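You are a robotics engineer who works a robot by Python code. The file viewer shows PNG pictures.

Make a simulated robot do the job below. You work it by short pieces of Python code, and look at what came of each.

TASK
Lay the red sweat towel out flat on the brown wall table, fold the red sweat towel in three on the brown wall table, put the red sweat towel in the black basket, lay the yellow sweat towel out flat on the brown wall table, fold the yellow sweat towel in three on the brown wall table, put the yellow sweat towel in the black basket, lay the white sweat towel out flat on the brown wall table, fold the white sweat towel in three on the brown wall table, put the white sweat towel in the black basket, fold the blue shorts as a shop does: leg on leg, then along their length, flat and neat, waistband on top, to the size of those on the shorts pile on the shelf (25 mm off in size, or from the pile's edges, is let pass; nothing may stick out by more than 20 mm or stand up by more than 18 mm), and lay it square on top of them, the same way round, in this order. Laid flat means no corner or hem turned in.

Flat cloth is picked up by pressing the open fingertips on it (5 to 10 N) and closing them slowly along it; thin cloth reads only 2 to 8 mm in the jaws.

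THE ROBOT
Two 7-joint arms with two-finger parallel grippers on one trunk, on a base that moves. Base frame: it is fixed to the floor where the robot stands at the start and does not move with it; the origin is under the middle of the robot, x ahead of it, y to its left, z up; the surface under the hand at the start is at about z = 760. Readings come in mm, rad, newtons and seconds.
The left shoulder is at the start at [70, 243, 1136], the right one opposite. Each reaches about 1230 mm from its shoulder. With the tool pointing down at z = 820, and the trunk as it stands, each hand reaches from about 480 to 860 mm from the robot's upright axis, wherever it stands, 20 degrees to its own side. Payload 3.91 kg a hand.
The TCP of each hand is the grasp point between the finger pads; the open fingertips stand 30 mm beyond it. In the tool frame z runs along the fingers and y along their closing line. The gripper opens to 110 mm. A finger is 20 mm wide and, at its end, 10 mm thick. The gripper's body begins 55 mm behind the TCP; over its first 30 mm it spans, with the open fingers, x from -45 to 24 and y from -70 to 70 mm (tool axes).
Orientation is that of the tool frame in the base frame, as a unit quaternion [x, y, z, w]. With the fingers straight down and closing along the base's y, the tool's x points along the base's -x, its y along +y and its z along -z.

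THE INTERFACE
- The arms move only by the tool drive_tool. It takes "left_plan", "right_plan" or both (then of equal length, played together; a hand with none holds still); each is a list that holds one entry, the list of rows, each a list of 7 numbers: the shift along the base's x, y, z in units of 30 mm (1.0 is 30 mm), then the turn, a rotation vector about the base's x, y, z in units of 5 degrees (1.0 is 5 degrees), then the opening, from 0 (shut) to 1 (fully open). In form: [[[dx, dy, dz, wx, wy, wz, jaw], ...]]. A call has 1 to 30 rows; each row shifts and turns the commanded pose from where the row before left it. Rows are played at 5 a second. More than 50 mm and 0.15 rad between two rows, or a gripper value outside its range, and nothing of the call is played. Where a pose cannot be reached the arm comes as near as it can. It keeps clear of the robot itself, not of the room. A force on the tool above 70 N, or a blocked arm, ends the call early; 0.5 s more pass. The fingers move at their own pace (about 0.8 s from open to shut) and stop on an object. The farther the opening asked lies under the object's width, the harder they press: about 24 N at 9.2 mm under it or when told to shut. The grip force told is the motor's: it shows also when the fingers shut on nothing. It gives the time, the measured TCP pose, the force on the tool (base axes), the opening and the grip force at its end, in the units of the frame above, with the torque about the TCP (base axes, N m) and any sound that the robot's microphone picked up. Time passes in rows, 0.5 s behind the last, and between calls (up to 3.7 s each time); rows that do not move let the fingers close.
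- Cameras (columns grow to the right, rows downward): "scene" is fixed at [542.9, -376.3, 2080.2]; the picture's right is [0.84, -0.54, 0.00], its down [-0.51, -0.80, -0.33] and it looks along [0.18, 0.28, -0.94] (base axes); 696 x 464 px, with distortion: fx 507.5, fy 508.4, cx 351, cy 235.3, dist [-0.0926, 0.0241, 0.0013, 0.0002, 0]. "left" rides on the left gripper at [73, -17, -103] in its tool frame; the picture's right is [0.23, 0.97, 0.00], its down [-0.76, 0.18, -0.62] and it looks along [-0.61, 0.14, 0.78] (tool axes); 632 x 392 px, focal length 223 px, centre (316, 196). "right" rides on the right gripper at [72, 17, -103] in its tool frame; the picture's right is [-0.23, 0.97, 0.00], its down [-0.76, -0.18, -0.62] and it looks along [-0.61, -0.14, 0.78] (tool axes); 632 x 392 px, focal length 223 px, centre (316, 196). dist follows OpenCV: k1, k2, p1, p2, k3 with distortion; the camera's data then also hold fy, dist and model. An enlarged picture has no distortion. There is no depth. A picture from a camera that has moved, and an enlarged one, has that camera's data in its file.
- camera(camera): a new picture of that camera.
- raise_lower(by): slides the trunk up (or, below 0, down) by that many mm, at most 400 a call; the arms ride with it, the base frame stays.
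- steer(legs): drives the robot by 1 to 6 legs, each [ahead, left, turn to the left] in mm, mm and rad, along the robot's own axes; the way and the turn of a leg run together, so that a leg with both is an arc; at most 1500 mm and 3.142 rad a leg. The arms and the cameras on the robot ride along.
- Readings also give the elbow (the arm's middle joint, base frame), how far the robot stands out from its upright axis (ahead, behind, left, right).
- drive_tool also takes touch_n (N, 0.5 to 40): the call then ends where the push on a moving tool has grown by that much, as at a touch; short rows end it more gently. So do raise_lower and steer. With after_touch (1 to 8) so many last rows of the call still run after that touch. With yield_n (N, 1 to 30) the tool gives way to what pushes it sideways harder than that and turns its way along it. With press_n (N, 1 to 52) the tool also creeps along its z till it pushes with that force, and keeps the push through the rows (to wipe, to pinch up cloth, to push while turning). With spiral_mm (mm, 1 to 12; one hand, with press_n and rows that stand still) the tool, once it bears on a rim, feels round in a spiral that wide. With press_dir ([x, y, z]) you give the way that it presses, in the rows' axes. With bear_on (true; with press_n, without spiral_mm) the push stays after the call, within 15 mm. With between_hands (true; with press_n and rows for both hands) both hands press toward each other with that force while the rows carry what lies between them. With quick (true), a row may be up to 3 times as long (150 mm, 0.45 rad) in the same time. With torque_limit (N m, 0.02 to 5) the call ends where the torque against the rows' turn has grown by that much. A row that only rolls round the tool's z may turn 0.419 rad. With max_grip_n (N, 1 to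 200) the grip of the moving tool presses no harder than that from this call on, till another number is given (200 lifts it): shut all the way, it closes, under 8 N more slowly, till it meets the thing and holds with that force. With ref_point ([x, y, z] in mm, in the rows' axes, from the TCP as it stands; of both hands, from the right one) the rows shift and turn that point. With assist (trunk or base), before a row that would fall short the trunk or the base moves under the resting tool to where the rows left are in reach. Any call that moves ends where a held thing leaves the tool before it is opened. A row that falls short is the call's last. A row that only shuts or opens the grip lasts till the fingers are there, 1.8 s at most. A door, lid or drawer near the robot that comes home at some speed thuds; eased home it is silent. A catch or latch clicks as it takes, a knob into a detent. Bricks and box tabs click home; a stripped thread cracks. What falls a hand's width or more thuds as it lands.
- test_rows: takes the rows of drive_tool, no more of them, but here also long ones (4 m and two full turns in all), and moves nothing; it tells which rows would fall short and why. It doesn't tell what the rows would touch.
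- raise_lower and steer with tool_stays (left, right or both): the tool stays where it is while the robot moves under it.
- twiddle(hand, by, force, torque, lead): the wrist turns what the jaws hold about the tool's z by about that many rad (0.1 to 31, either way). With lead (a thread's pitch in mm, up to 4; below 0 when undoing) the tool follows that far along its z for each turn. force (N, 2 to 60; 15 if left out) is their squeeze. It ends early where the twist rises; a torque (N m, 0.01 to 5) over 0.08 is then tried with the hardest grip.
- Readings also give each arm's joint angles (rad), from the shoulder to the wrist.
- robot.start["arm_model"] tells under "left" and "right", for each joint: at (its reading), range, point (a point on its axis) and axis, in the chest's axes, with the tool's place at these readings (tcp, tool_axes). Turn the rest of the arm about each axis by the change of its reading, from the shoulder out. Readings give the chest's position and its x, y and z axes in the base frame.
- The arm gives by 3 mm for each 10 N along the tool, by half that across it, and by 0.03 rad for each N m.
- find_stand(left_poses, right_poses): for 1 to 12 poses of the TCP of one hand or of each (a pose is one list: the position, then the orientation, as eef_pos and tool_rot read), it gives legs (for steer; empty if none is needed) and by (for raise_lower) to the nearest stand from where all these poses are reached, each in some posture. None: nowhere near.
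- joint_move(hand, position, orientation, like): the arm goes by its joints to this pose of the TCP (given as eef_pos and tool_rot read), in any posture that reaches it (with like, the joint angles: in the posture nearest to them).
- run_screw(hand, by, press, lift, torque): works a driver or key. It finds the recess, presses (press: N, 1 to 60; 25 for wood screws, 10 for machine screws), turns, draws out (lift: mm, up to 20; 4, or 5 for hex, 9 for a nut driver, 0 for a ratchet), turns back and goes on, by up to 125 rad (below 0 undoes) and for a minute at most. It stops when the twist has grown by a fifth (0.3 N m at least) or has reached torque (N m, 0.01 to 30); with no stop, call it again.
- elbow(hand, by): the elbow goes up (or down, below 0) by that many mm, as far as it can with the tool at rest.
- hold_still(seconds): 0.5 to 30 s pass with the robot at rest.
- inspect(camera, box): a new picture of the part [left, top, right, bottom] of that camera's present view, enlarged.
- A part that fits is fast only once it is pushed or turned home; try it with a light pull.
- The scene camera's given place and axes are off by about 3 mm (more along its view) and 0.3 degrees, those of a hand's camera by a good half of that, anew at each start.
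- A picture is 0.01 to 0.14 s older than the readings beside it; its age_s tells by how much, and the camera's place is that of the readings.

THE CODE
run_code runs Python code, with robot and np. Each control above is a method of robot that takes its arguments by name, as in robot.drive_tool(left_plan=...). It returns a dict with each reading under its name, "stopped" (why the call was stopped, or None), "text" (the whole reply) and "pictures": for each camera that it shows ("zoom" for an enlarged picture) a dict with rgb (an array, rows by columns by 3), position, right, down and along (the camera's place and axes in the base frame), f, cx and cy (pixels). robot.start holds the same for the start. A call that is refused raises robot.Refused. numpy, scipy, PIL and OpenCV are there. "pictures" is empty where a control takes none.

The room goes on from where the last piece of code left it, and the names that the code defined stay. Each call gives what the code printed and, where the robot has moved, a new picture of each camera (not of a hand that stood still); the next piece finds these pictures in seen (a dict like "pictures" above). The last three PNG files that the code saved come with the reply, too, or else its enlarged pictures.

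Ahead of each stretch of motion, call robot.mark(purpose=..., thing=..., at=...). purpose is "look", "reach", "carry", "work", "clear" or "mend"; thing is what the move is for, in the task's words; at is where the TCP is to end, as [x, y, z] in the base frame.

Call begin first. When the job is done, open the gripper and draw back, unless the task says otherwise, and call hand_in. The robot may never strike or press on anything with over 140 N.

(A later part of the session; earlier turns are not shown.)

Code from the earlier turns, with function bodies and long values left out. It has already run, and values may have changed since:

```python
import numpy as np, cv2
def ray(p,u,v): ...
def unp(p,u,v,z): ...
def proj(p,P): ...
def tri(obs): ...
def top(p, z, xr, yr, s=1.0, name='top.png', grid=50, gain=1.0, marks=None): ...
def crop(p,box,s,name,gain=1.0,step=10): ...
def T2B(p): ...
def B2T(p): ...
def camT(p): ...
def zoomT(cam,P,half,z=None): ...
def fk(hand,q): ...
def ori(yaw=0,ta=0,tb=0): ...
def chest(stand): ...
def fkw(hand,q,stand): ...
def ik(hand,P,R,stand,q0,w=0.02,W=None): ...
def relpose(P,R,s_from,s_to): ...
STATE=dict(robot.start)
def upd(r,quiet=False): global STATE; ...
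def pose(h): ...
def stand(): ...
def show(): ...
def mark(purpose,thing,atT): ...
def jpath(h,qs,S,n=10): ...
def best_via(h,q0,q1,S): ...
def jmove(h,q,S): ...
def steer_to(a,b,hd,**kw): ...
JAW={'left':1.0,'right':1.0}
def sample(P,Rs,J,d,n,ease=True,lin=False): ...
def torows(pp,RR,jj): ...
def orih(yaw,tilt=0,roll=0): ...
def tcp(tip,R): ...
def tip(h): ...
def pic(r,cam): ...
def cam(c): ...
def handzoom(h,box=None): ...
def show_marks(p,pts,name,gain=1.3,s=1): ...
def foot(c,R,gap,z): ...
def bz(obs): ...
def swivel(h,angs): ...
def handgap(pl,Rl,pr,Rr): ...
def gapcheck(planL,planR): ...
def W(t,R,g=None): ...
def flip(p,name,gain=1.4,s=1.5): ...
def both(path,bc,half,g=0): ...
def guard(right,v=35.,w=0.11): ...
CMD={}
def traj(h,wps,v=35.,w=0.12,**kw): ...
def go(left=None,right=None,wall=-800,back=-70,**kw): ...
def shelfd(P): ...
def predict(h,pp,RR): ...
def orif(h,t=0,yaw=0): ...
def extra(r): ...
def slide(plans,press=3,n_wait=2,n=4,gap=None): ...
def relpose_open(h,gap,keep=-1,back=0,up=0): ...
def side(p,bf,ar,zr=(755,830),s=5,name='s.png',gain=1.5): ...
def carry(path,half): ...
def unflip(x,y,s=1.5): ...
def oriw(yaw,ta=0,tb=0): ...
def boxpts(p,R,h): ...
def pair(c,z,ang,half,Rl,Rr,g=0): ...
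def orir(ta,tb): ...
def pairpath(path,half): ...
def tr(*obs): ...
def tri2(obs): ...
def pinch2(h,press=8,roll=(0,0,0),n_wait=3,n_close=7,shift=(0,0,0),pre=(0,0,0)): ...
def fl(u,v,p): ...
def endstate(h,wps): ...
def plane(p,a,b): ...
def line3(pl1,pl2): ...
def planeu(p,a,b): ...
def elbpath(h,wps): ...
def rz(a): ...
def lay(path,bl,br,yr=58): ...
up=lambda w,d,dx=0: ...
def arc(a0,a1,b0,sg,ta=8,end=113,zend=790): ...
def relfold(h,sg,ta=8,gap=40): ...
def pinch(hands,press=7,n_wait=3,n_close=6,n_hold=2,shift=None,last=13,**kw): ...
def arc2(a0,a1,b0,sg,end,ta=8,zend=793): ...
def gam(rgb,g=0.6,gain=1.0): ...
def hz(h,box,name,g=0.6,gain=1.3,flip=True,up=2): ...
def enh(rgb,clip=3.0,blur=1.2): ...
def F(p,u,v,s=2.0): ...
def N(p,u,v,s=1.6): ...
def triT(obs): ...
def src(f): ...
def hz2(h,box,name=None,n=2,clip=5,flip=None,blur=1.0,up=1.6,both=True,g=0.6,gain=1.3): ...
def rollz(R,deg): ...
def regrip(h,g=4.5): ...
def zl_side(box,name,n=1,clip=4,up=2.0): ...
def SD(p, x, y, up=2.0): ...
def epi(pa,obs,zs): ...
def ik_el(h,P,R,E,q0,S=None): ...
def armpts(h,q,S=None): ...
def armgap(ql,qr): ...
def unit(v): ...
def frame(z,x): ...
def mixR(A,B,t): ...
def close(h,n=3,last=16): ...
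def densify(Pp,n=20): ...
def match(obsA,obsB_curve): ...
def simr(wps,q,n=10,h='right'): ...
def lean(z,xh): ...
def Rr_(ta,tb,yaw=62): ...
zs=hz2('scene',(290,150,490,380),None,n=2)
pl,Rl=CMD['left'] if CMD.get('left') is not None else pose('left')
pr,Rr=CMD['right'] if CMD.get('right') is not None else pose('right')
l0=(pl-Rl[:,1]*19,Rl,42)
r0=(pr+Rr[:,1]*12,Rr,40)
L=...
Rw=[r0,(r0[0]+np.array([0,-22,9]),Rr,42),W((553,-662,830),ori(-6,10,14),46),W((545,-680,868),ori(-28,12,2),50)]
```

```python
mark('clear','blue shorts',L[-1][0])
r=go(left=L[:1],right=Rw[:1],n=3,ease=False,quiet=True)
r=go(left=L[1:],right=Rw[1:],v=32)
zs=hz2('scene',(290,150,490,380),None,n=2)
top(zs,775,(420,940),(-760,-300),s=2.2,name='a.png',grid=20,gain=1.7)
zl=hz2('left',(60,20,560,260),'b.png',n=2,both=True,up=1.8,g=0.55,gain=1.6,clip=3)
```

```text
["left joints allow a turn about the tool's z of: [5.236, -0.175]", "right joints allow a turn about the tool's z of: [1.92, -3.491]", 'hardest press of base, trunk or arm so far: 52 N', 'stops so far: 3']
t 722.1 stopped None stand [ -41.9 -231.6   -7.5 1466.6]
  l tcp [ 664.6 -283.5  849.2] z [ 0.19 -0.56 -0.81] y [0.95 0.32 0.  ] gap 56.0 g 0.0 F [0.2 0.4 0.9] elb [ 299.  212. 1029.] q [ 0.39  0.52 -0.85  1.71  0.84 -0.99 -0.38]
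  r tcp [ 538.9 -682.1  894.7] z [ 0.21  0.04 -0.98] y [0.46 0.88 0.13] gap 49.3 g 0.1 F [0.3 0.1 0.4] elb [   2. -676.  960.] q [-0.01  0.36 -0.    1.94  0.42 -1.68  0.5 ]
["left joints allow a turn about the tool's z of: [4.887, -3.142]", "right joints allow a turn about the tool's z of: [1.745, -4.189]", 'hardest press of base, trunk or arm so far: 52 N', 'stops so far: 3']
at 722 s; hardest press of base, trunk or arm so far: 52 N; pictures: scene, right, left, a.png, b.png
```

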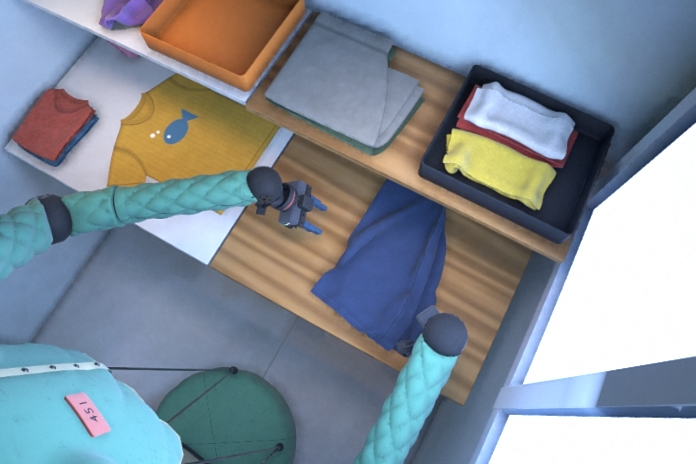

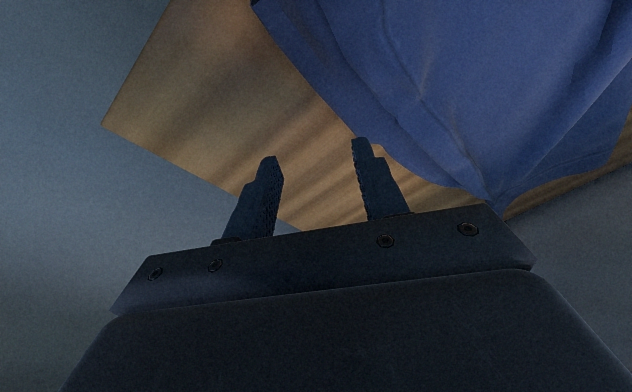

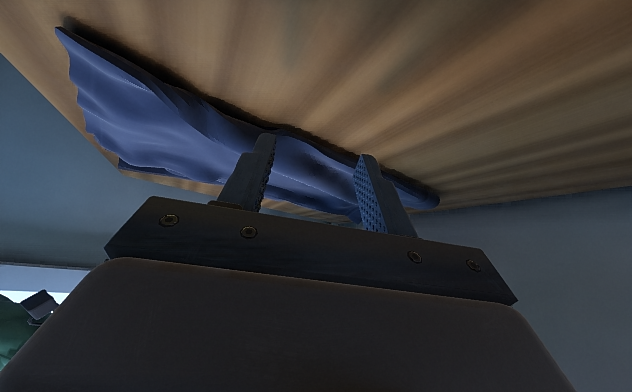

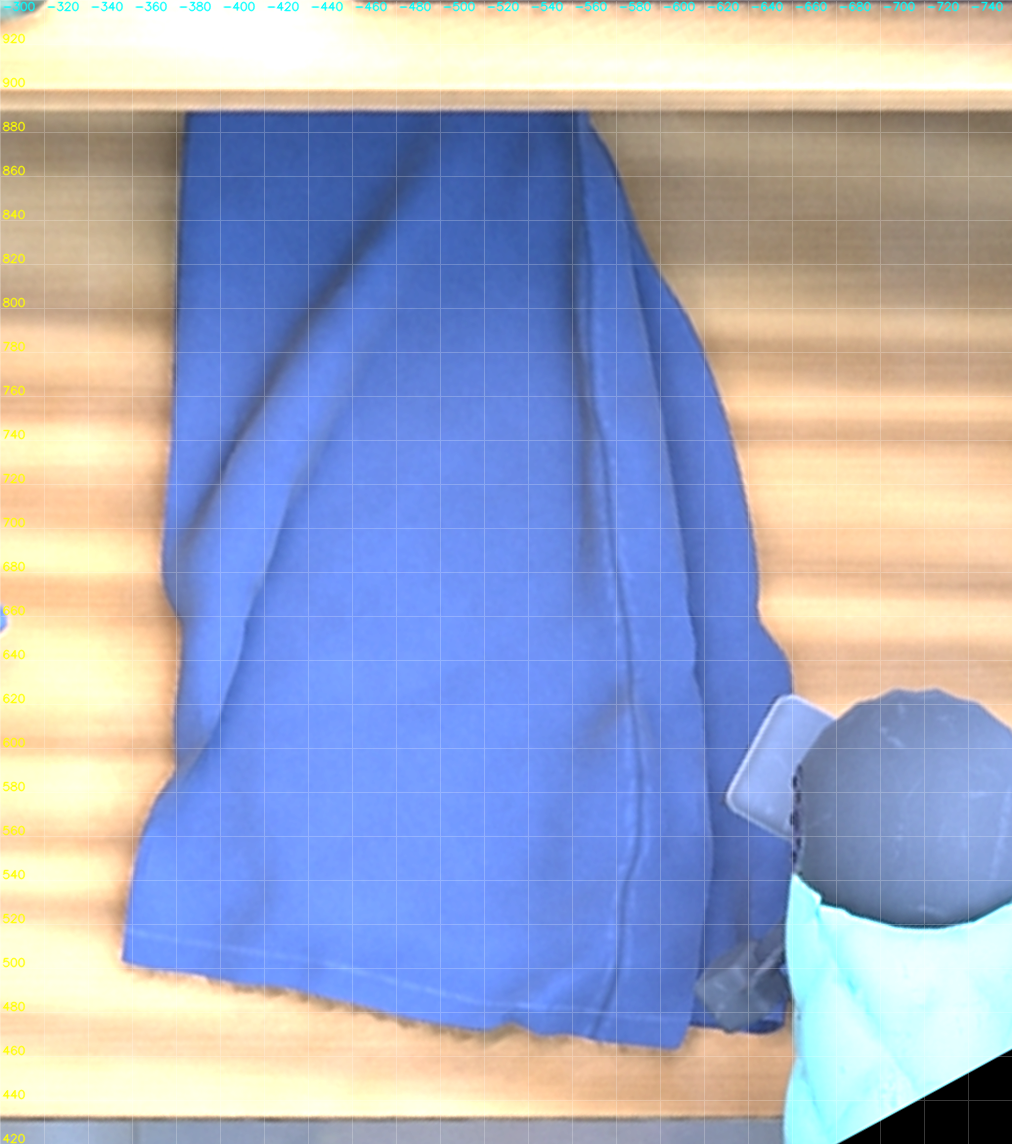

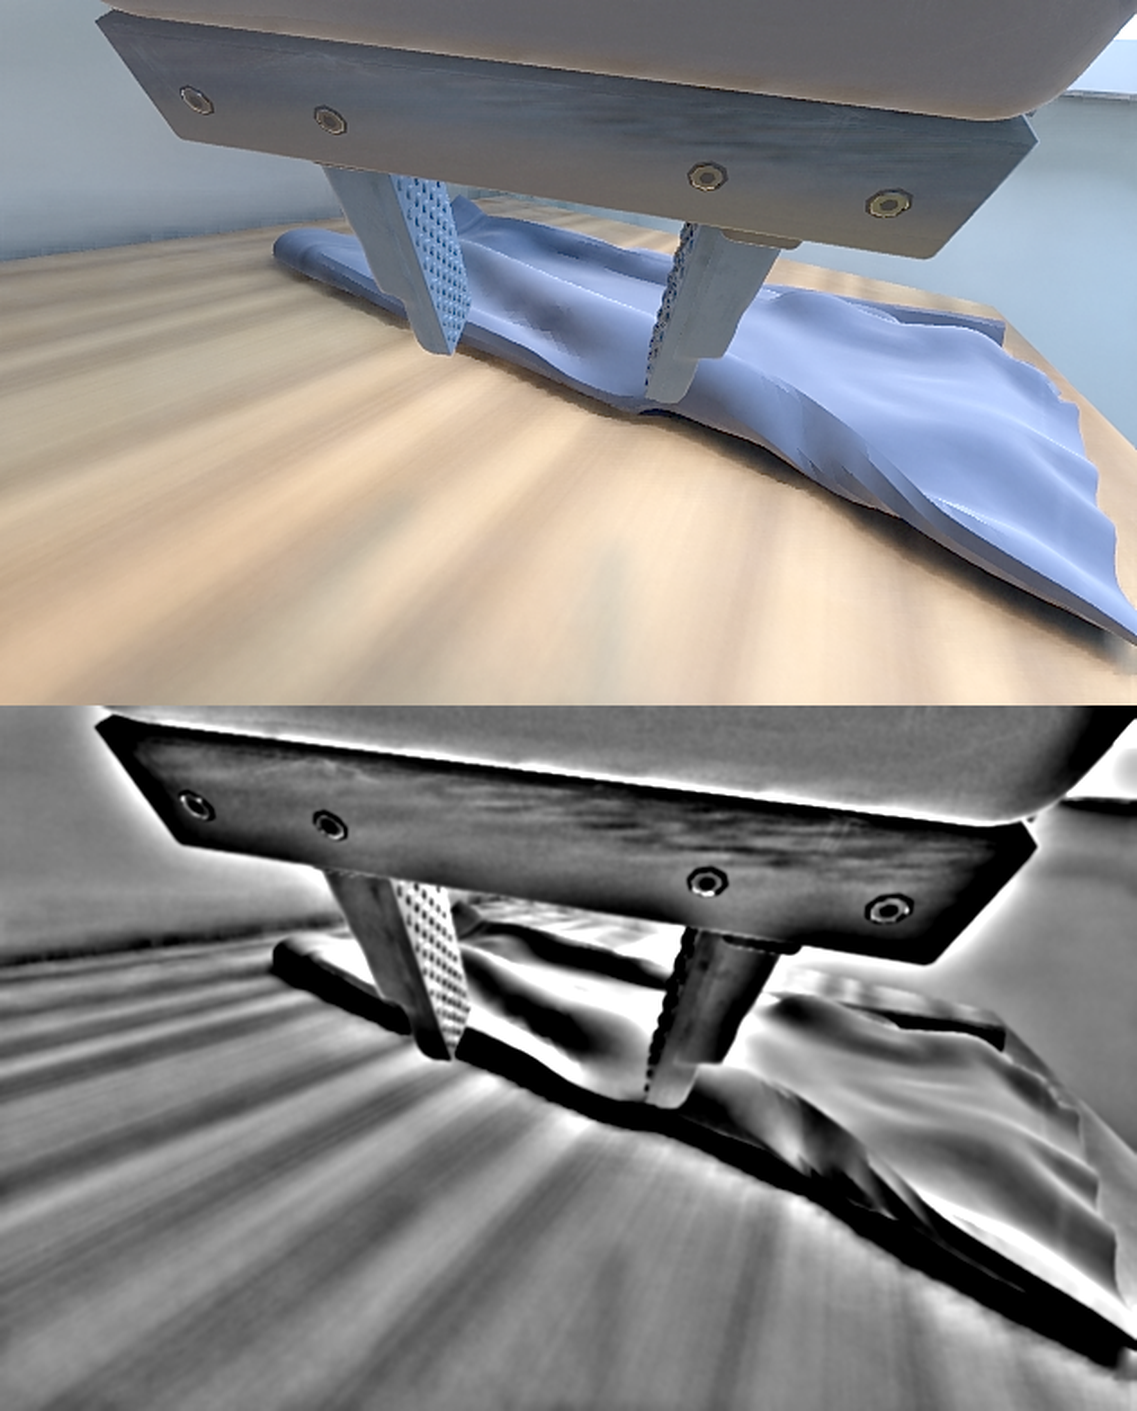

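```python
Rs=orih(-90,0)
Rw=[W((590,-590,850),ori(-62,6,0),70),W((630,-505,806),ori(-86,1,0),76),W((632,-495,769),Rs,76)]
q=simr(Rw,np.array(STATE['right_joint angles']),8)
print(armgap(np.array(STATE['left_joint angles']),q))
go(right=Rw,dry=True)
```

```text
[ 0.01  0.3  -0.02  1.93  0.34 -1.73  0.63] 0.0 elb [  20. -643.  949.] wr [ 502. -658. 1086.] shelf 146
[ 0.04  0.24 -0.03  1.91  0.27 -1.77  0.76] 0.0 elb [  39. -612.  942.] wr [ 519. -633. 1083.] shelf 138
[ 0.07  0.17 -0.03  1.88  0.19 -1.8   0.88] 0.0 elb [  59. -580.  937.] wr [ 538. -608. 1079.] shelf 131
[ 0.09  0.11 -0.04  1.84  0.12 -1.82  1.  ] 0.0 elb [  78. -547.  934.] wr [ 557. -582. 1074.] shelf 118
[ 0.12  0.04 -0.04  1.79  0.05 -1.83  1.13] 0.0 elb [  98. -512.  934.] wr [ 580. -551. 1066.] shelf 100
[ 0.15 -0.03 -0.05  1.72 -0.03 -1.83  1.26] 0.0 elb [ 119. -477.  938.] wr [ 605. -517. 1053.] shelf 81
[ 0.17 -0.09 -0.04  1.65 -0.09 -1.81  1.39] 0.0 elb [ 134. -447.  943.] wr [ 624. -492. 1033.] shelf 69
[ 0.18 -0.12 -0.02  1.57 -0.12 -1.74  1.47] 0.0 elb [ 136. -433.  944.] wr [ 632. -481.  994.] shelf 82
85
right arm reaches b -729 elbow a [ 17.  32.  47.  62.  77.  93. 110. 125. 135. 136.]
right q min [-0.01 -0.12 -0.05  1.57 -0.12 -1.83  0.54] max [ 0.18  0.34 -0.01  1.94  0.39 -1.7   1.47] err [0. 0.] elbow end [ 136. -433.  944.] arm-shelf gap 79 lowest body z 854
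rows 13
every row is in reach
at 722 s; hardest press of base, trunk or arm so far: 52 N; pictures: scene
```

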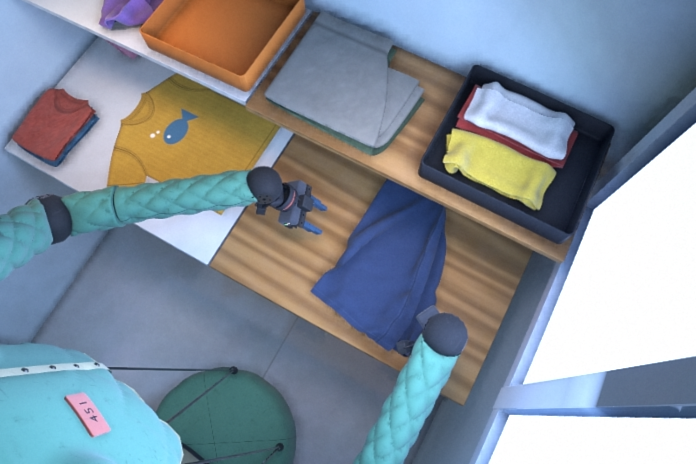

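```python
mark('work','blue shorts',tcp([632,-530,767],Rs))
r=go(right=Rw,v=32,quiet=True); print(tip('right').round(1),B2T(STATE['right_ft_force']).round(1))
r=slide({'right':[0,-35,0]},press=3,n_wait=3,n=5)
zs1=hz2('scene',(290,150,490,380),None,n=2)
top(zs1,775,(420,940),(-760,-300),s=2.2,name='a.png',grid=20,gain=1.7)
zl=hz2('left',(60,20,560,260),'b.png',n=2,both=False,up=1.8,g=0.55,gain=1.6,clip=3)
```

```text
["right joints allow a turn about the tool's z of: [0.0, -5.411]", 'hardest press of base, trunk or arm so far: 52 N', 'stops so far: 3']
[ 631.8 -496.2  767. ] [0.2 0.4 0.8]
right tip [ 632.5 -531.4  765.2] [-0.2  2.2  3.2]
at 728 s; hardest press of base, trunk or arm so far: 52 N; pictures: scene, right, a.png, b.png
```

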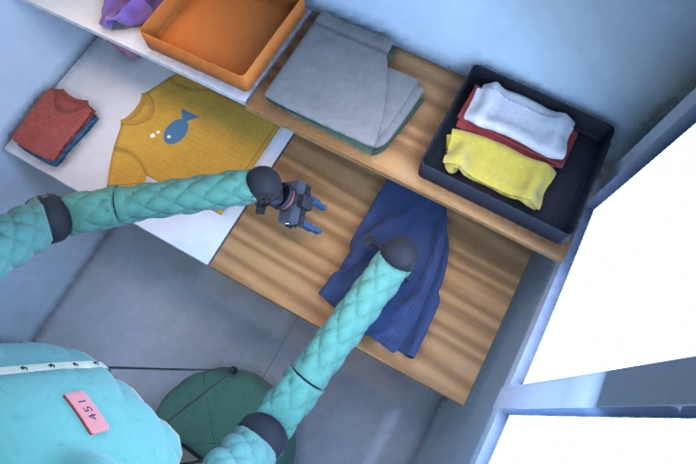

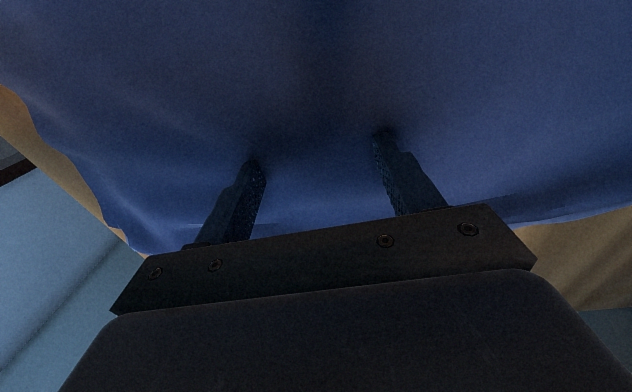

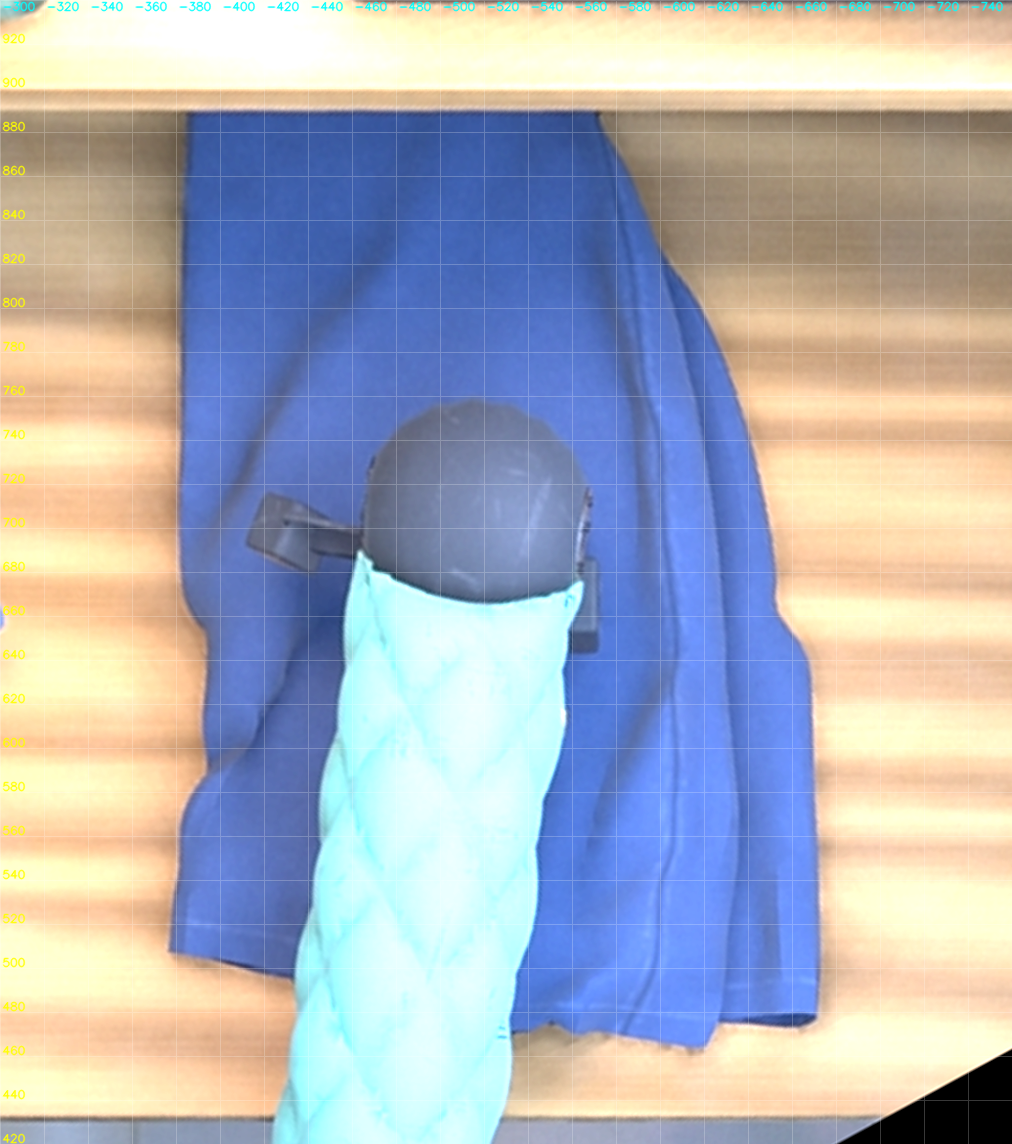

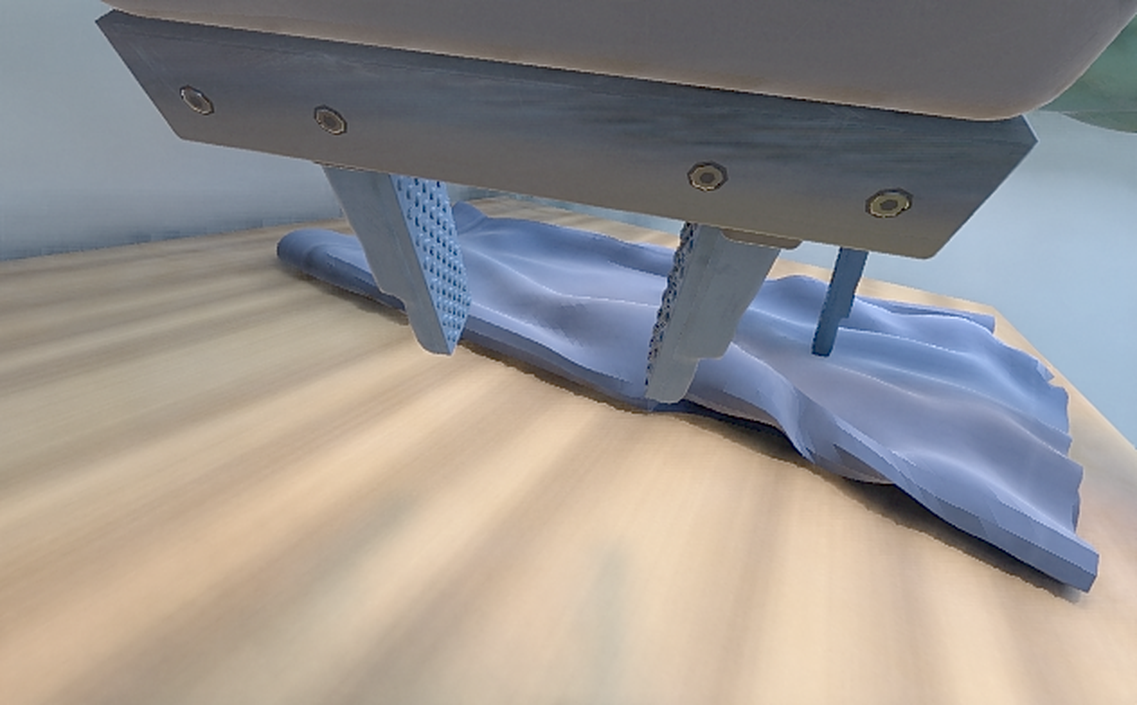

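```python
Rl=orih(-90,30)
L=[W((665,-365,812),orih(-84,33),52),W((663,-397,785),Rl,52),W((663,-401,768),Rl,52)]
pr,Rr=pose('right')
print([round(handgap(l[0],l[1],pr,Rr)) for l in L])
q=simr(L,np.array(STATE['left_joint angles']),4,'left'); print(armgap(q,np.array(STATE['right_joint angles'])))
top(zl,770,(600,1000),(-680,-340),s=2.2,name='a.png',grid=20,gain=2.2);
```

```text
[71, 28, 24]
[ 0.44  0.48 -0.89  1.63  0.91 -1.02 -0.5 ] 0.0 elb [ 322.  190. 1032.] wr [ 638. -197.  999.] shelf 60
[ 0.49  0.43 -0.93  1.57  0.95 -1.05 -0.59] 0.0 elb [ 341.  164. 1033.] wr [ 650. -228.  994.] shelf 52
[ 0.52  0.38 -0.97  1.5   0.96 -1.08 -0.66] 0.0 elb [ 357.  134. 1033.] wr [ 659. -262.  982.] shelf 55
[ 0.53  0.34 -1.    1.42  0.96 -1.07 -0.72] 0.0 elb [ 360.  115. 1030.] wr [ 663. -276.  956.] shelf 75
34
at 728 s; hardest press of base, trunk or arm so far: 52 N; pictures: a.png
```

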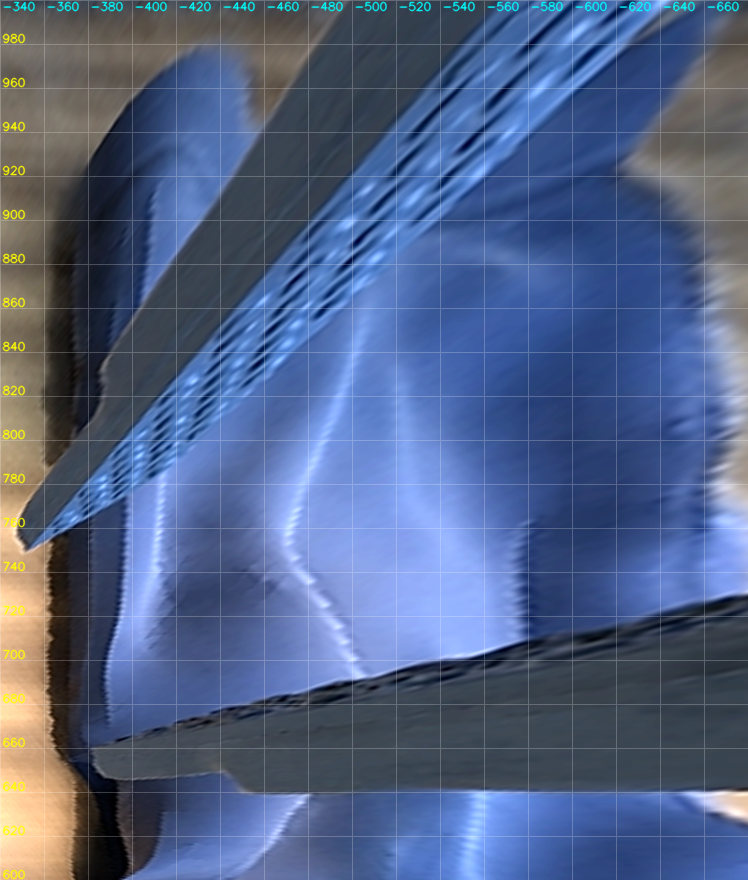

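```python
mark('work','blue shorts',L[-1][0])
r=go(left=L,v=26,quiet=True); print(tip('left').round(1),B2T(STATE['left_ft_force']).round(1))
mark('work','blue shorts',tcp([650,-610,766],Rs))
jl=JAW['left']; j0=JAW['right']; j1=56/110; n=8; nw=3
dR=(T2B([16,-76,0])/30/n).tolist()
r=robot.drive_tool(left_plan=[[[0,0,0,0,0,0,jl]]*(nw+n)],right_plan=[[[0,0,0,0,0,0,j0]]*nw+[[*dR,0,0,0,j0] for i in range(n)]],press_n=4,press_dir=[0,0,-1]); upd(r,True); extra(r); CMD['left']=CMD['right']=None
for h in ('left','right'): print(h,tip(h).round(1),B2T(STATE[h+'_ft_force']).round(1))
zs1=hz2('scene',(290,150,490,380),None,n=2)
top(zs1,775,(420,940),(-760,-300),s=2.2,name='a.png',grid=20,gain=1.7)
zr=hz2('right',(60,0,560,260),'b.png',n=2,both=False,up=1.8,g=0.55,gain=1.6,clip=3)
zl=hz2('left',(60,0,560,260),'c.png',n=2,both=False,up=1.8,g=0.55,gain=1.6,clip=3)
```

```text
["left joints allow a turn about the tool's z of: [2.443, -3.316]", 'hardest press of base, trunk or arm so far: 52 N', 'stops so far: 3']
[ 663.6 -401.   768.2] [0.8 1.  1.3]
left [ 663.1 -401.9  765.4] [0.5 0.5 1. ]
right [ 646.8 -607.7  765. ] [0.1 2.5 4.1]
at 733 s; hardest press of base, trunk or arm so far: 52 N; pictures: scene, right, left, a.png, b.png, c.png
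```

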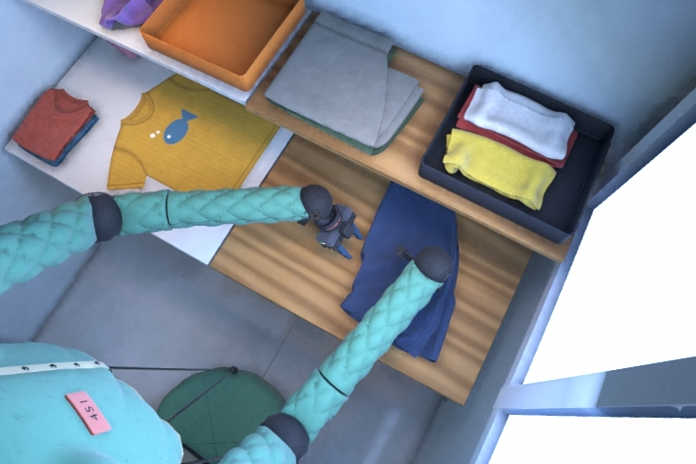

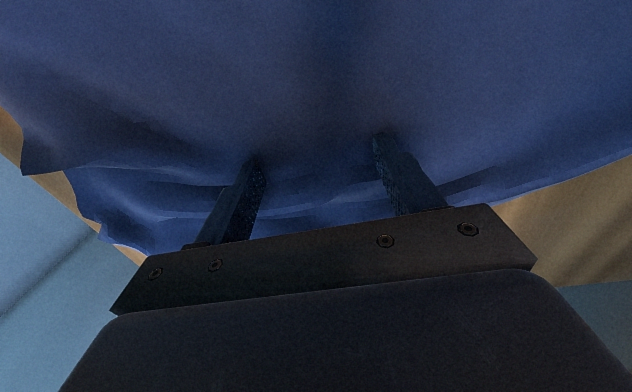

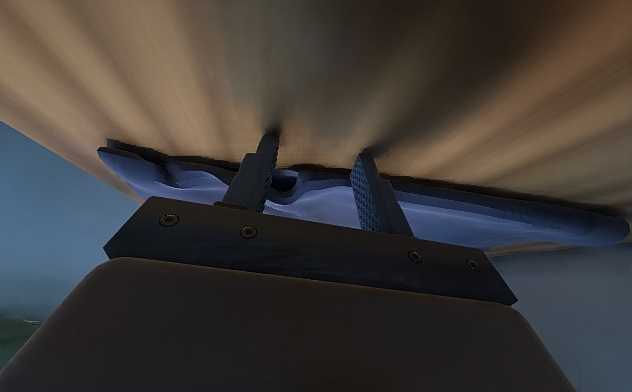

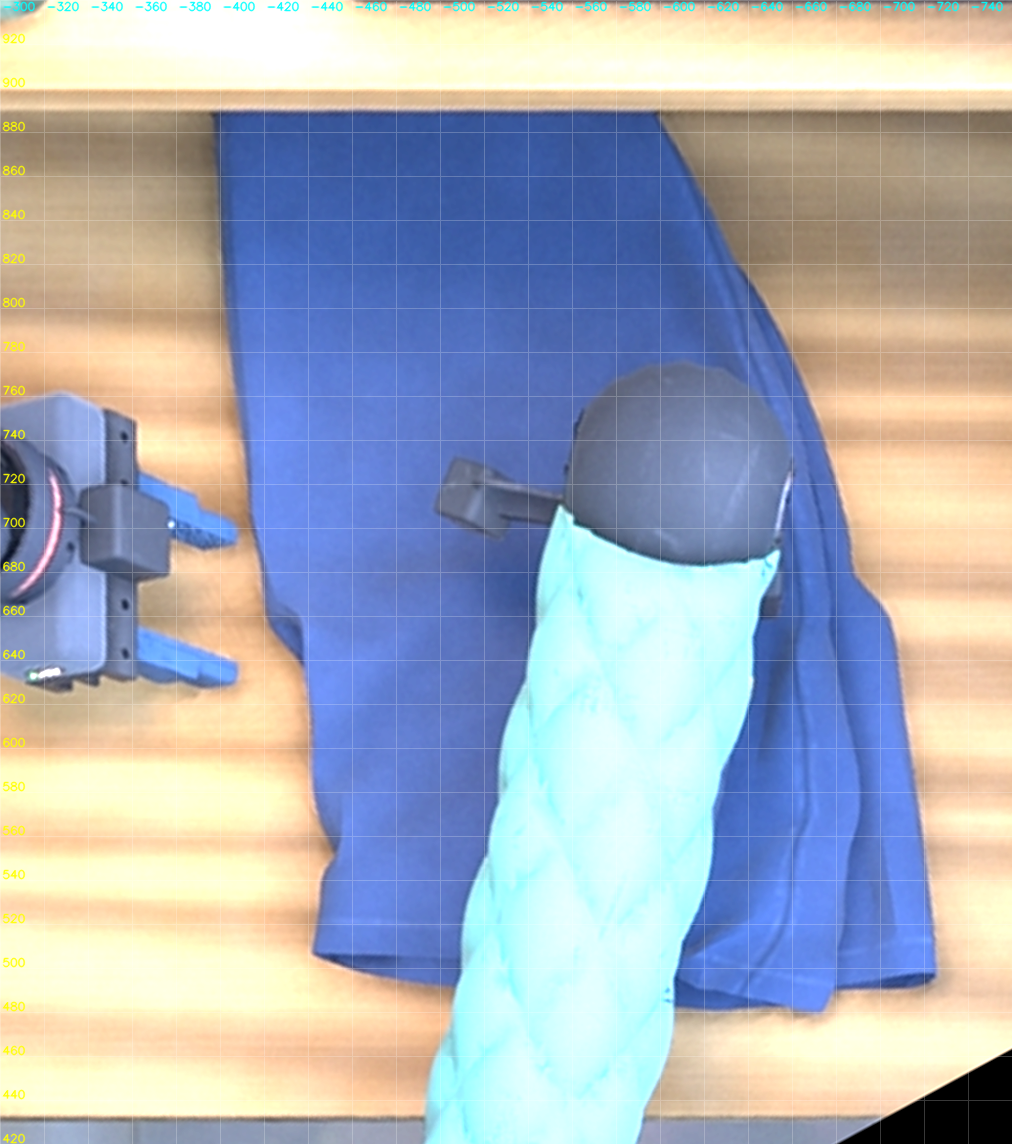

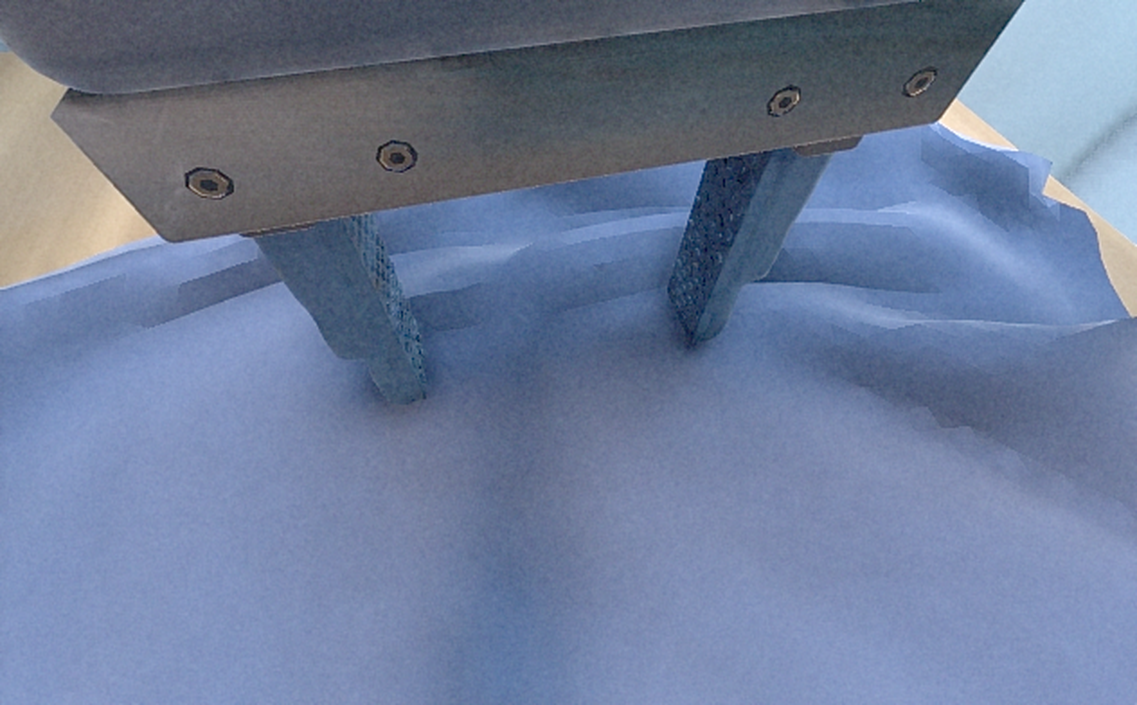

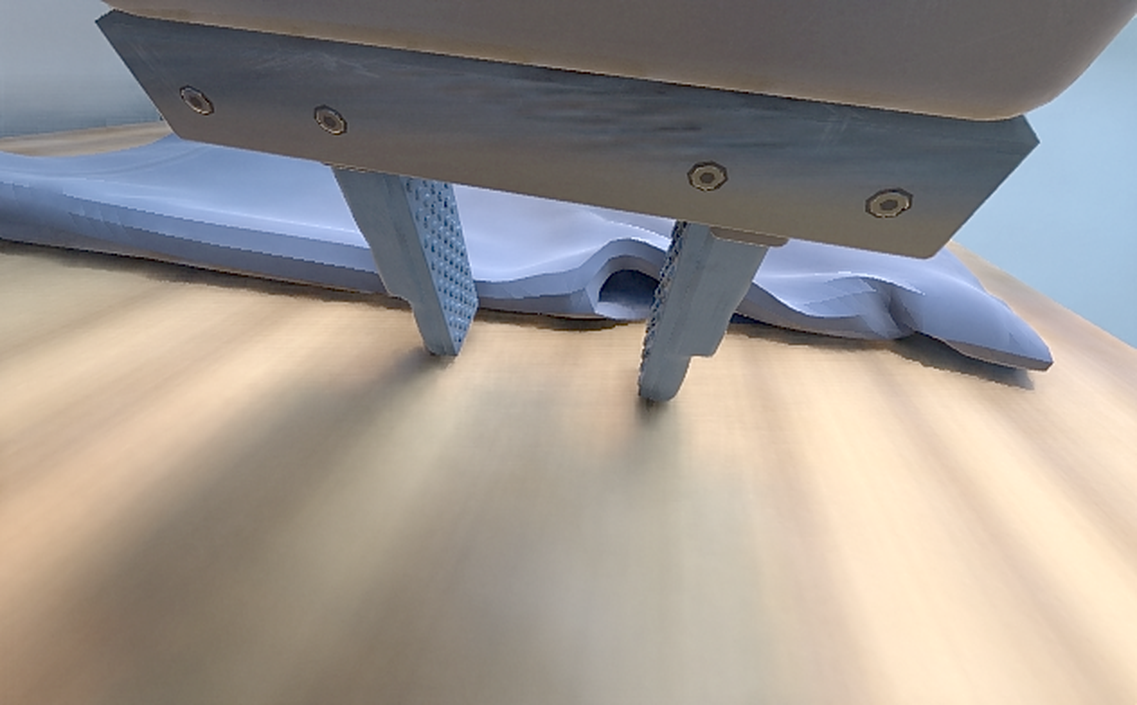

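```python
Rl=orih(-85,9); Rr=orih(-83,3)
Pl=np.array([672.,-442,769]); Pr=np.array([692.,-673,767.5])
L=[W((664,-405,792),orih(-89,26),50),W((670,-436,800),orih(-86,13),48),W(Pl+[0,0,14],Rl,48)]
Rw=[W((650,-610,792),orih(-89,0),72),W((686,-664,800),orih(-84,2),54),W(Pr+[0,0,16],Rr,52)]
gapcheck(L,Rw)
q=simr(Rw,np.array(STATE['right_joint angles']),3); q=simr(L,np.array(STATE['left_joint angles']),3,'left')
mark('reach','blue shorts',Rw[-1][0])
r=go(left=L,right=Rw,v=24,w=0.1)
zs1=hz2('scene',(290,150,490,380),None,n=2)
top(zs1,775,(420,940),(-760,-300),s=2.2,name='a.png',grid=20,gain=1.7)
zr=hz2('right',(176,40,476,230),None,n=2); zl=hz2('left',(156,40,456,230),None,n=2)
def tipmarks(h,P,R,gap):
    return [P+R[:,1]*sy*yy+R[:,0]*xx for sy in (-1,1) for yy in (gap/2,gap/2+10) for xx in (-10,10)]
top(zr,770,(610,770),(-730,-590),s=5,name='b.png',grid=20,gain=2.4,marks=tipmarks('right',Pr,Rr,52))
top(zl,770,(590,750),(-500,-380),s=5,name='c.png',grid=20,gain=2.4,marks=tipmarks('left',Pl,Rl,48));
```

```text
hand gaps [99, 96, 93, 89, 85, 82, 80, 78, 78, 77, 76, 74, 71, 68, 64]
[ 0.25 -0.02  0.08  1.53 -0.05 -1.78  1.33] 0.0 elb [ 167. -496.  951.] wr [ 653. -599. 1019.] shelf 49
[ 0.3   0.03  0.08  1.47 -0.03 -1.76  1.27] 0.0 elb [ 190. -523.  961.] wr [ 675. -630. 1024.] shelf 26
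[ 0.33  0.06  0.07  1.39 -0.02 -1.71  1.23] 0.0 elb [ 201. -541.  967.] wr [ 689. -648. 1007.] shelf 35
[ 0.58  0.33 -1.03  1.47  0.88 -1.18 -0.58] 0.0 elb [ 380.  107. 1042.] wr [ 662. -304.  995.] shelf 46
[ 0.63  0.28 -1.07  1.43  0.8  -1.29 -0.47] 0.0 elb [ 400.   72. 1050.] wr [ 664. -351. 1012.] shelf 35
[ 0.67  0.21 -1.12  1.35  0.74 -1.38 -0.41] 0.0 elb [ 413.   35. 1057.] wr [ 668. -393. 1003.] shelf 42
t 735.5 stopped None stand [ -41.9 -231.6   -7.5 1466.5]
  l tcp [ 672.2 -436.6  812.3] z [ 0.02 -0.15 -0.99] y [1.   0.08 0.  ] gap 49.3 g 0.0 F [0.5 0.5 0.4] elb [ 410.   32. 1055.] q [ 0.66  0.21 -1.13  1.38  0.72 -1.39 -0.38]
  r tcp [ 692.4 -671.7  812.6] z [ 0.01 -0.05 -1.  ] y [0.99 0.12 0.01] gap 52.1 g 0.0 F [0.1 0.2 0.3] elb [ 190. -544.  964.] q [ 0.31  0.06  0.09  1.43 -0.02 -1.71  1.22]
["left joints allow a turn about the tool's z of: [2.793, -2.793]", "right joints allow a turn about the tool's z of: [1.222, -4.887]", 'hardest press of base, trunk or arm so far: 52 N', 'stops so far: 3']
at 736 s; hardest press of base, trunk or arm so far: 52 N; pictures: scene, right, left, a.png, b.png, c.png
```

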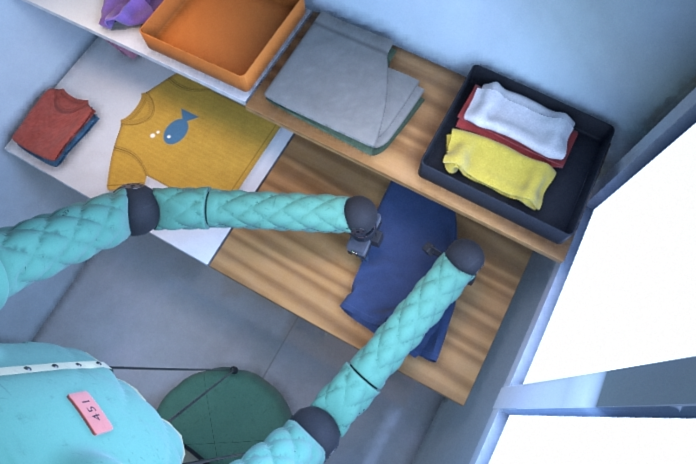

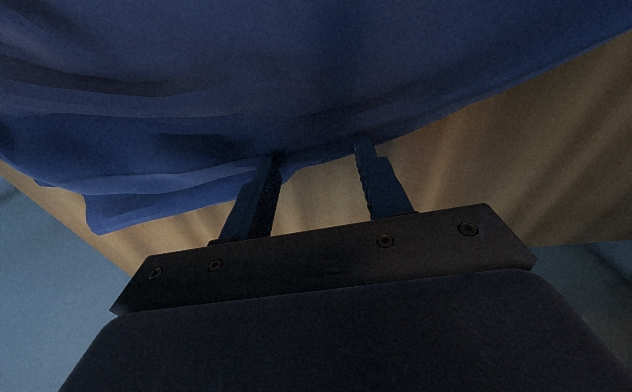

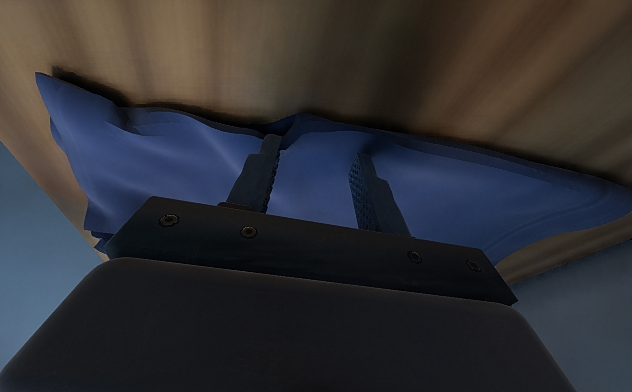

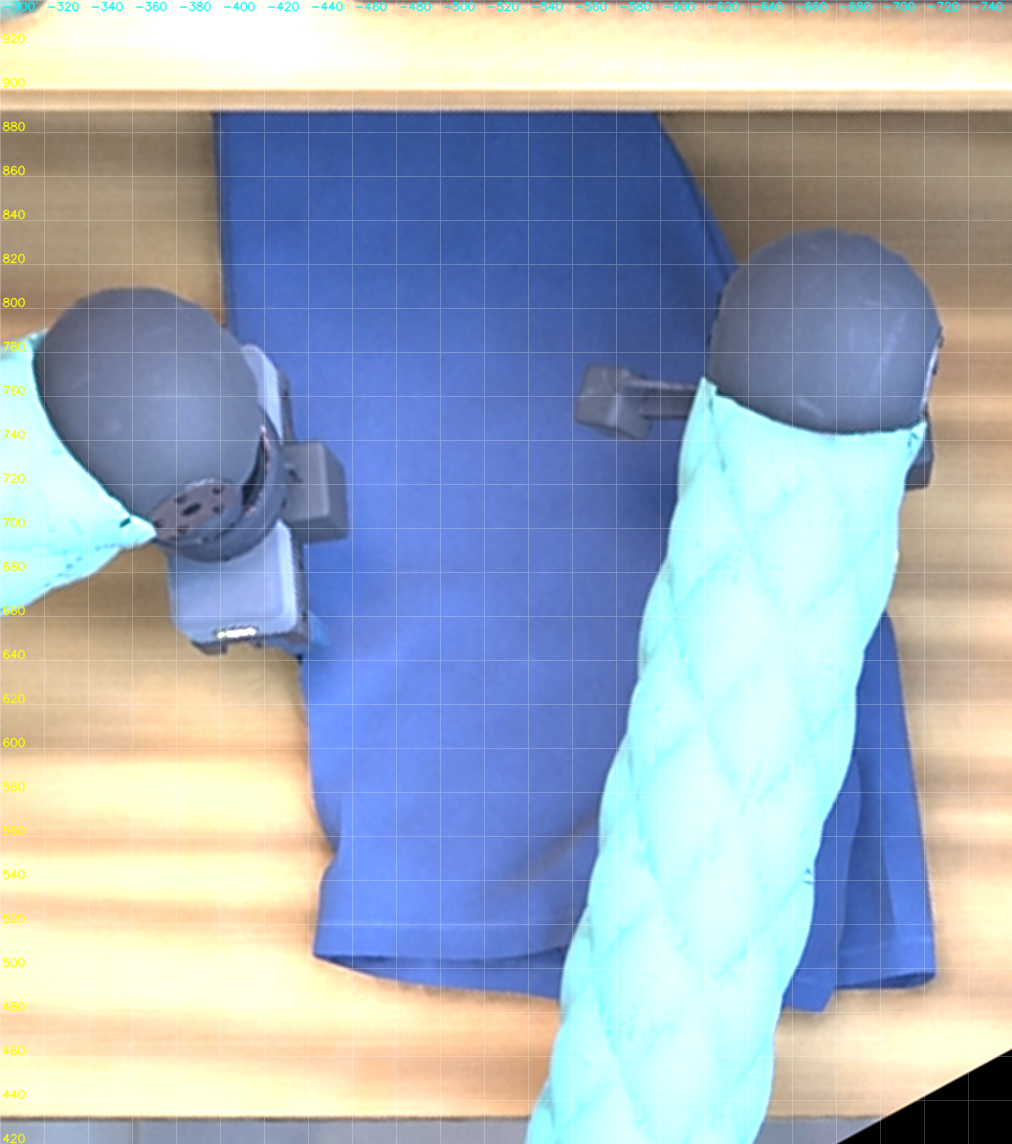

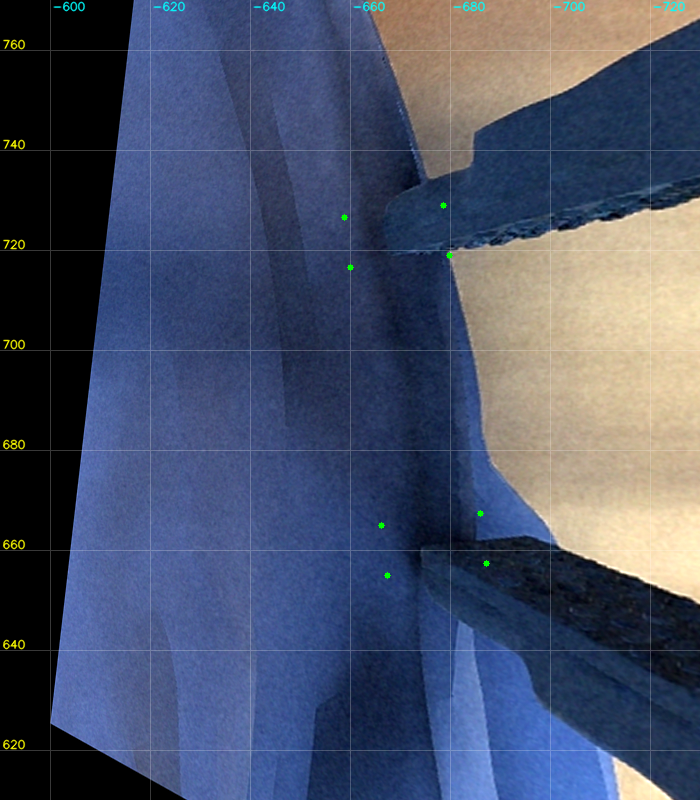

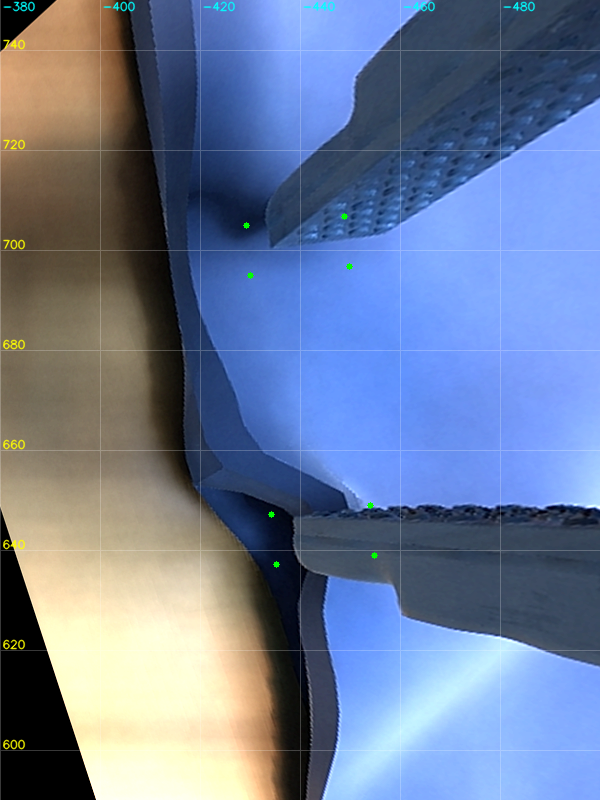

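```python
Pl=np.array([672.5,-442,767]); Pr=np.array([692.,-672.5,766])
r=go(left=[W(Pl,Rl,48)],right=[W(Pr,Rr,52)],n=3,ease=False,quiet=True)
print([ (tip(h).round(1),B2T(STATE[h+'_ft_force']).round(1)) for h in ('left','right')])
r=pinch(['left','right'],press=9,n_wait=4,n_close=7,last=18,n_hold=3)
zr=hz2('right',(176,40,476,230),'b.png',n=2,both=False,up=1.8,g=0.55,gain=1.8); zl=hz2('left',(156,40,456,230),'c.png',n=2,both=False,up=1.8,g=0.55,gain=1.8)
```

```text
["left joints allow a turn about the tool's z of: [2.793, -2.793]", "right joints allow a turn about the tool's z of: [1.222, -4.887]", 'hardest press of base, trunk or arm so far: 52 N', 'stops so far: 3']
[(array([ 672.6, -441.5,  767.8]), array([0.3, 1. , 3.4])), (array([ 693. , -672.4,  765.7]), array([0.2, 0.1, 1.7]))]
left tip [ 672.7 -441.6  767.8] gap 8.1 grip 20.5 F [ 0.1 -1.5  9.4]
right tip [ 693.  -672.5  764.8] gap 9.0 grip 23.2 F [-1.6 -0.   7.3]
at 742 s; hardest press of base, trunk or arm so far: 52 N; pictures: scene, right, left, b.png, c.png
```

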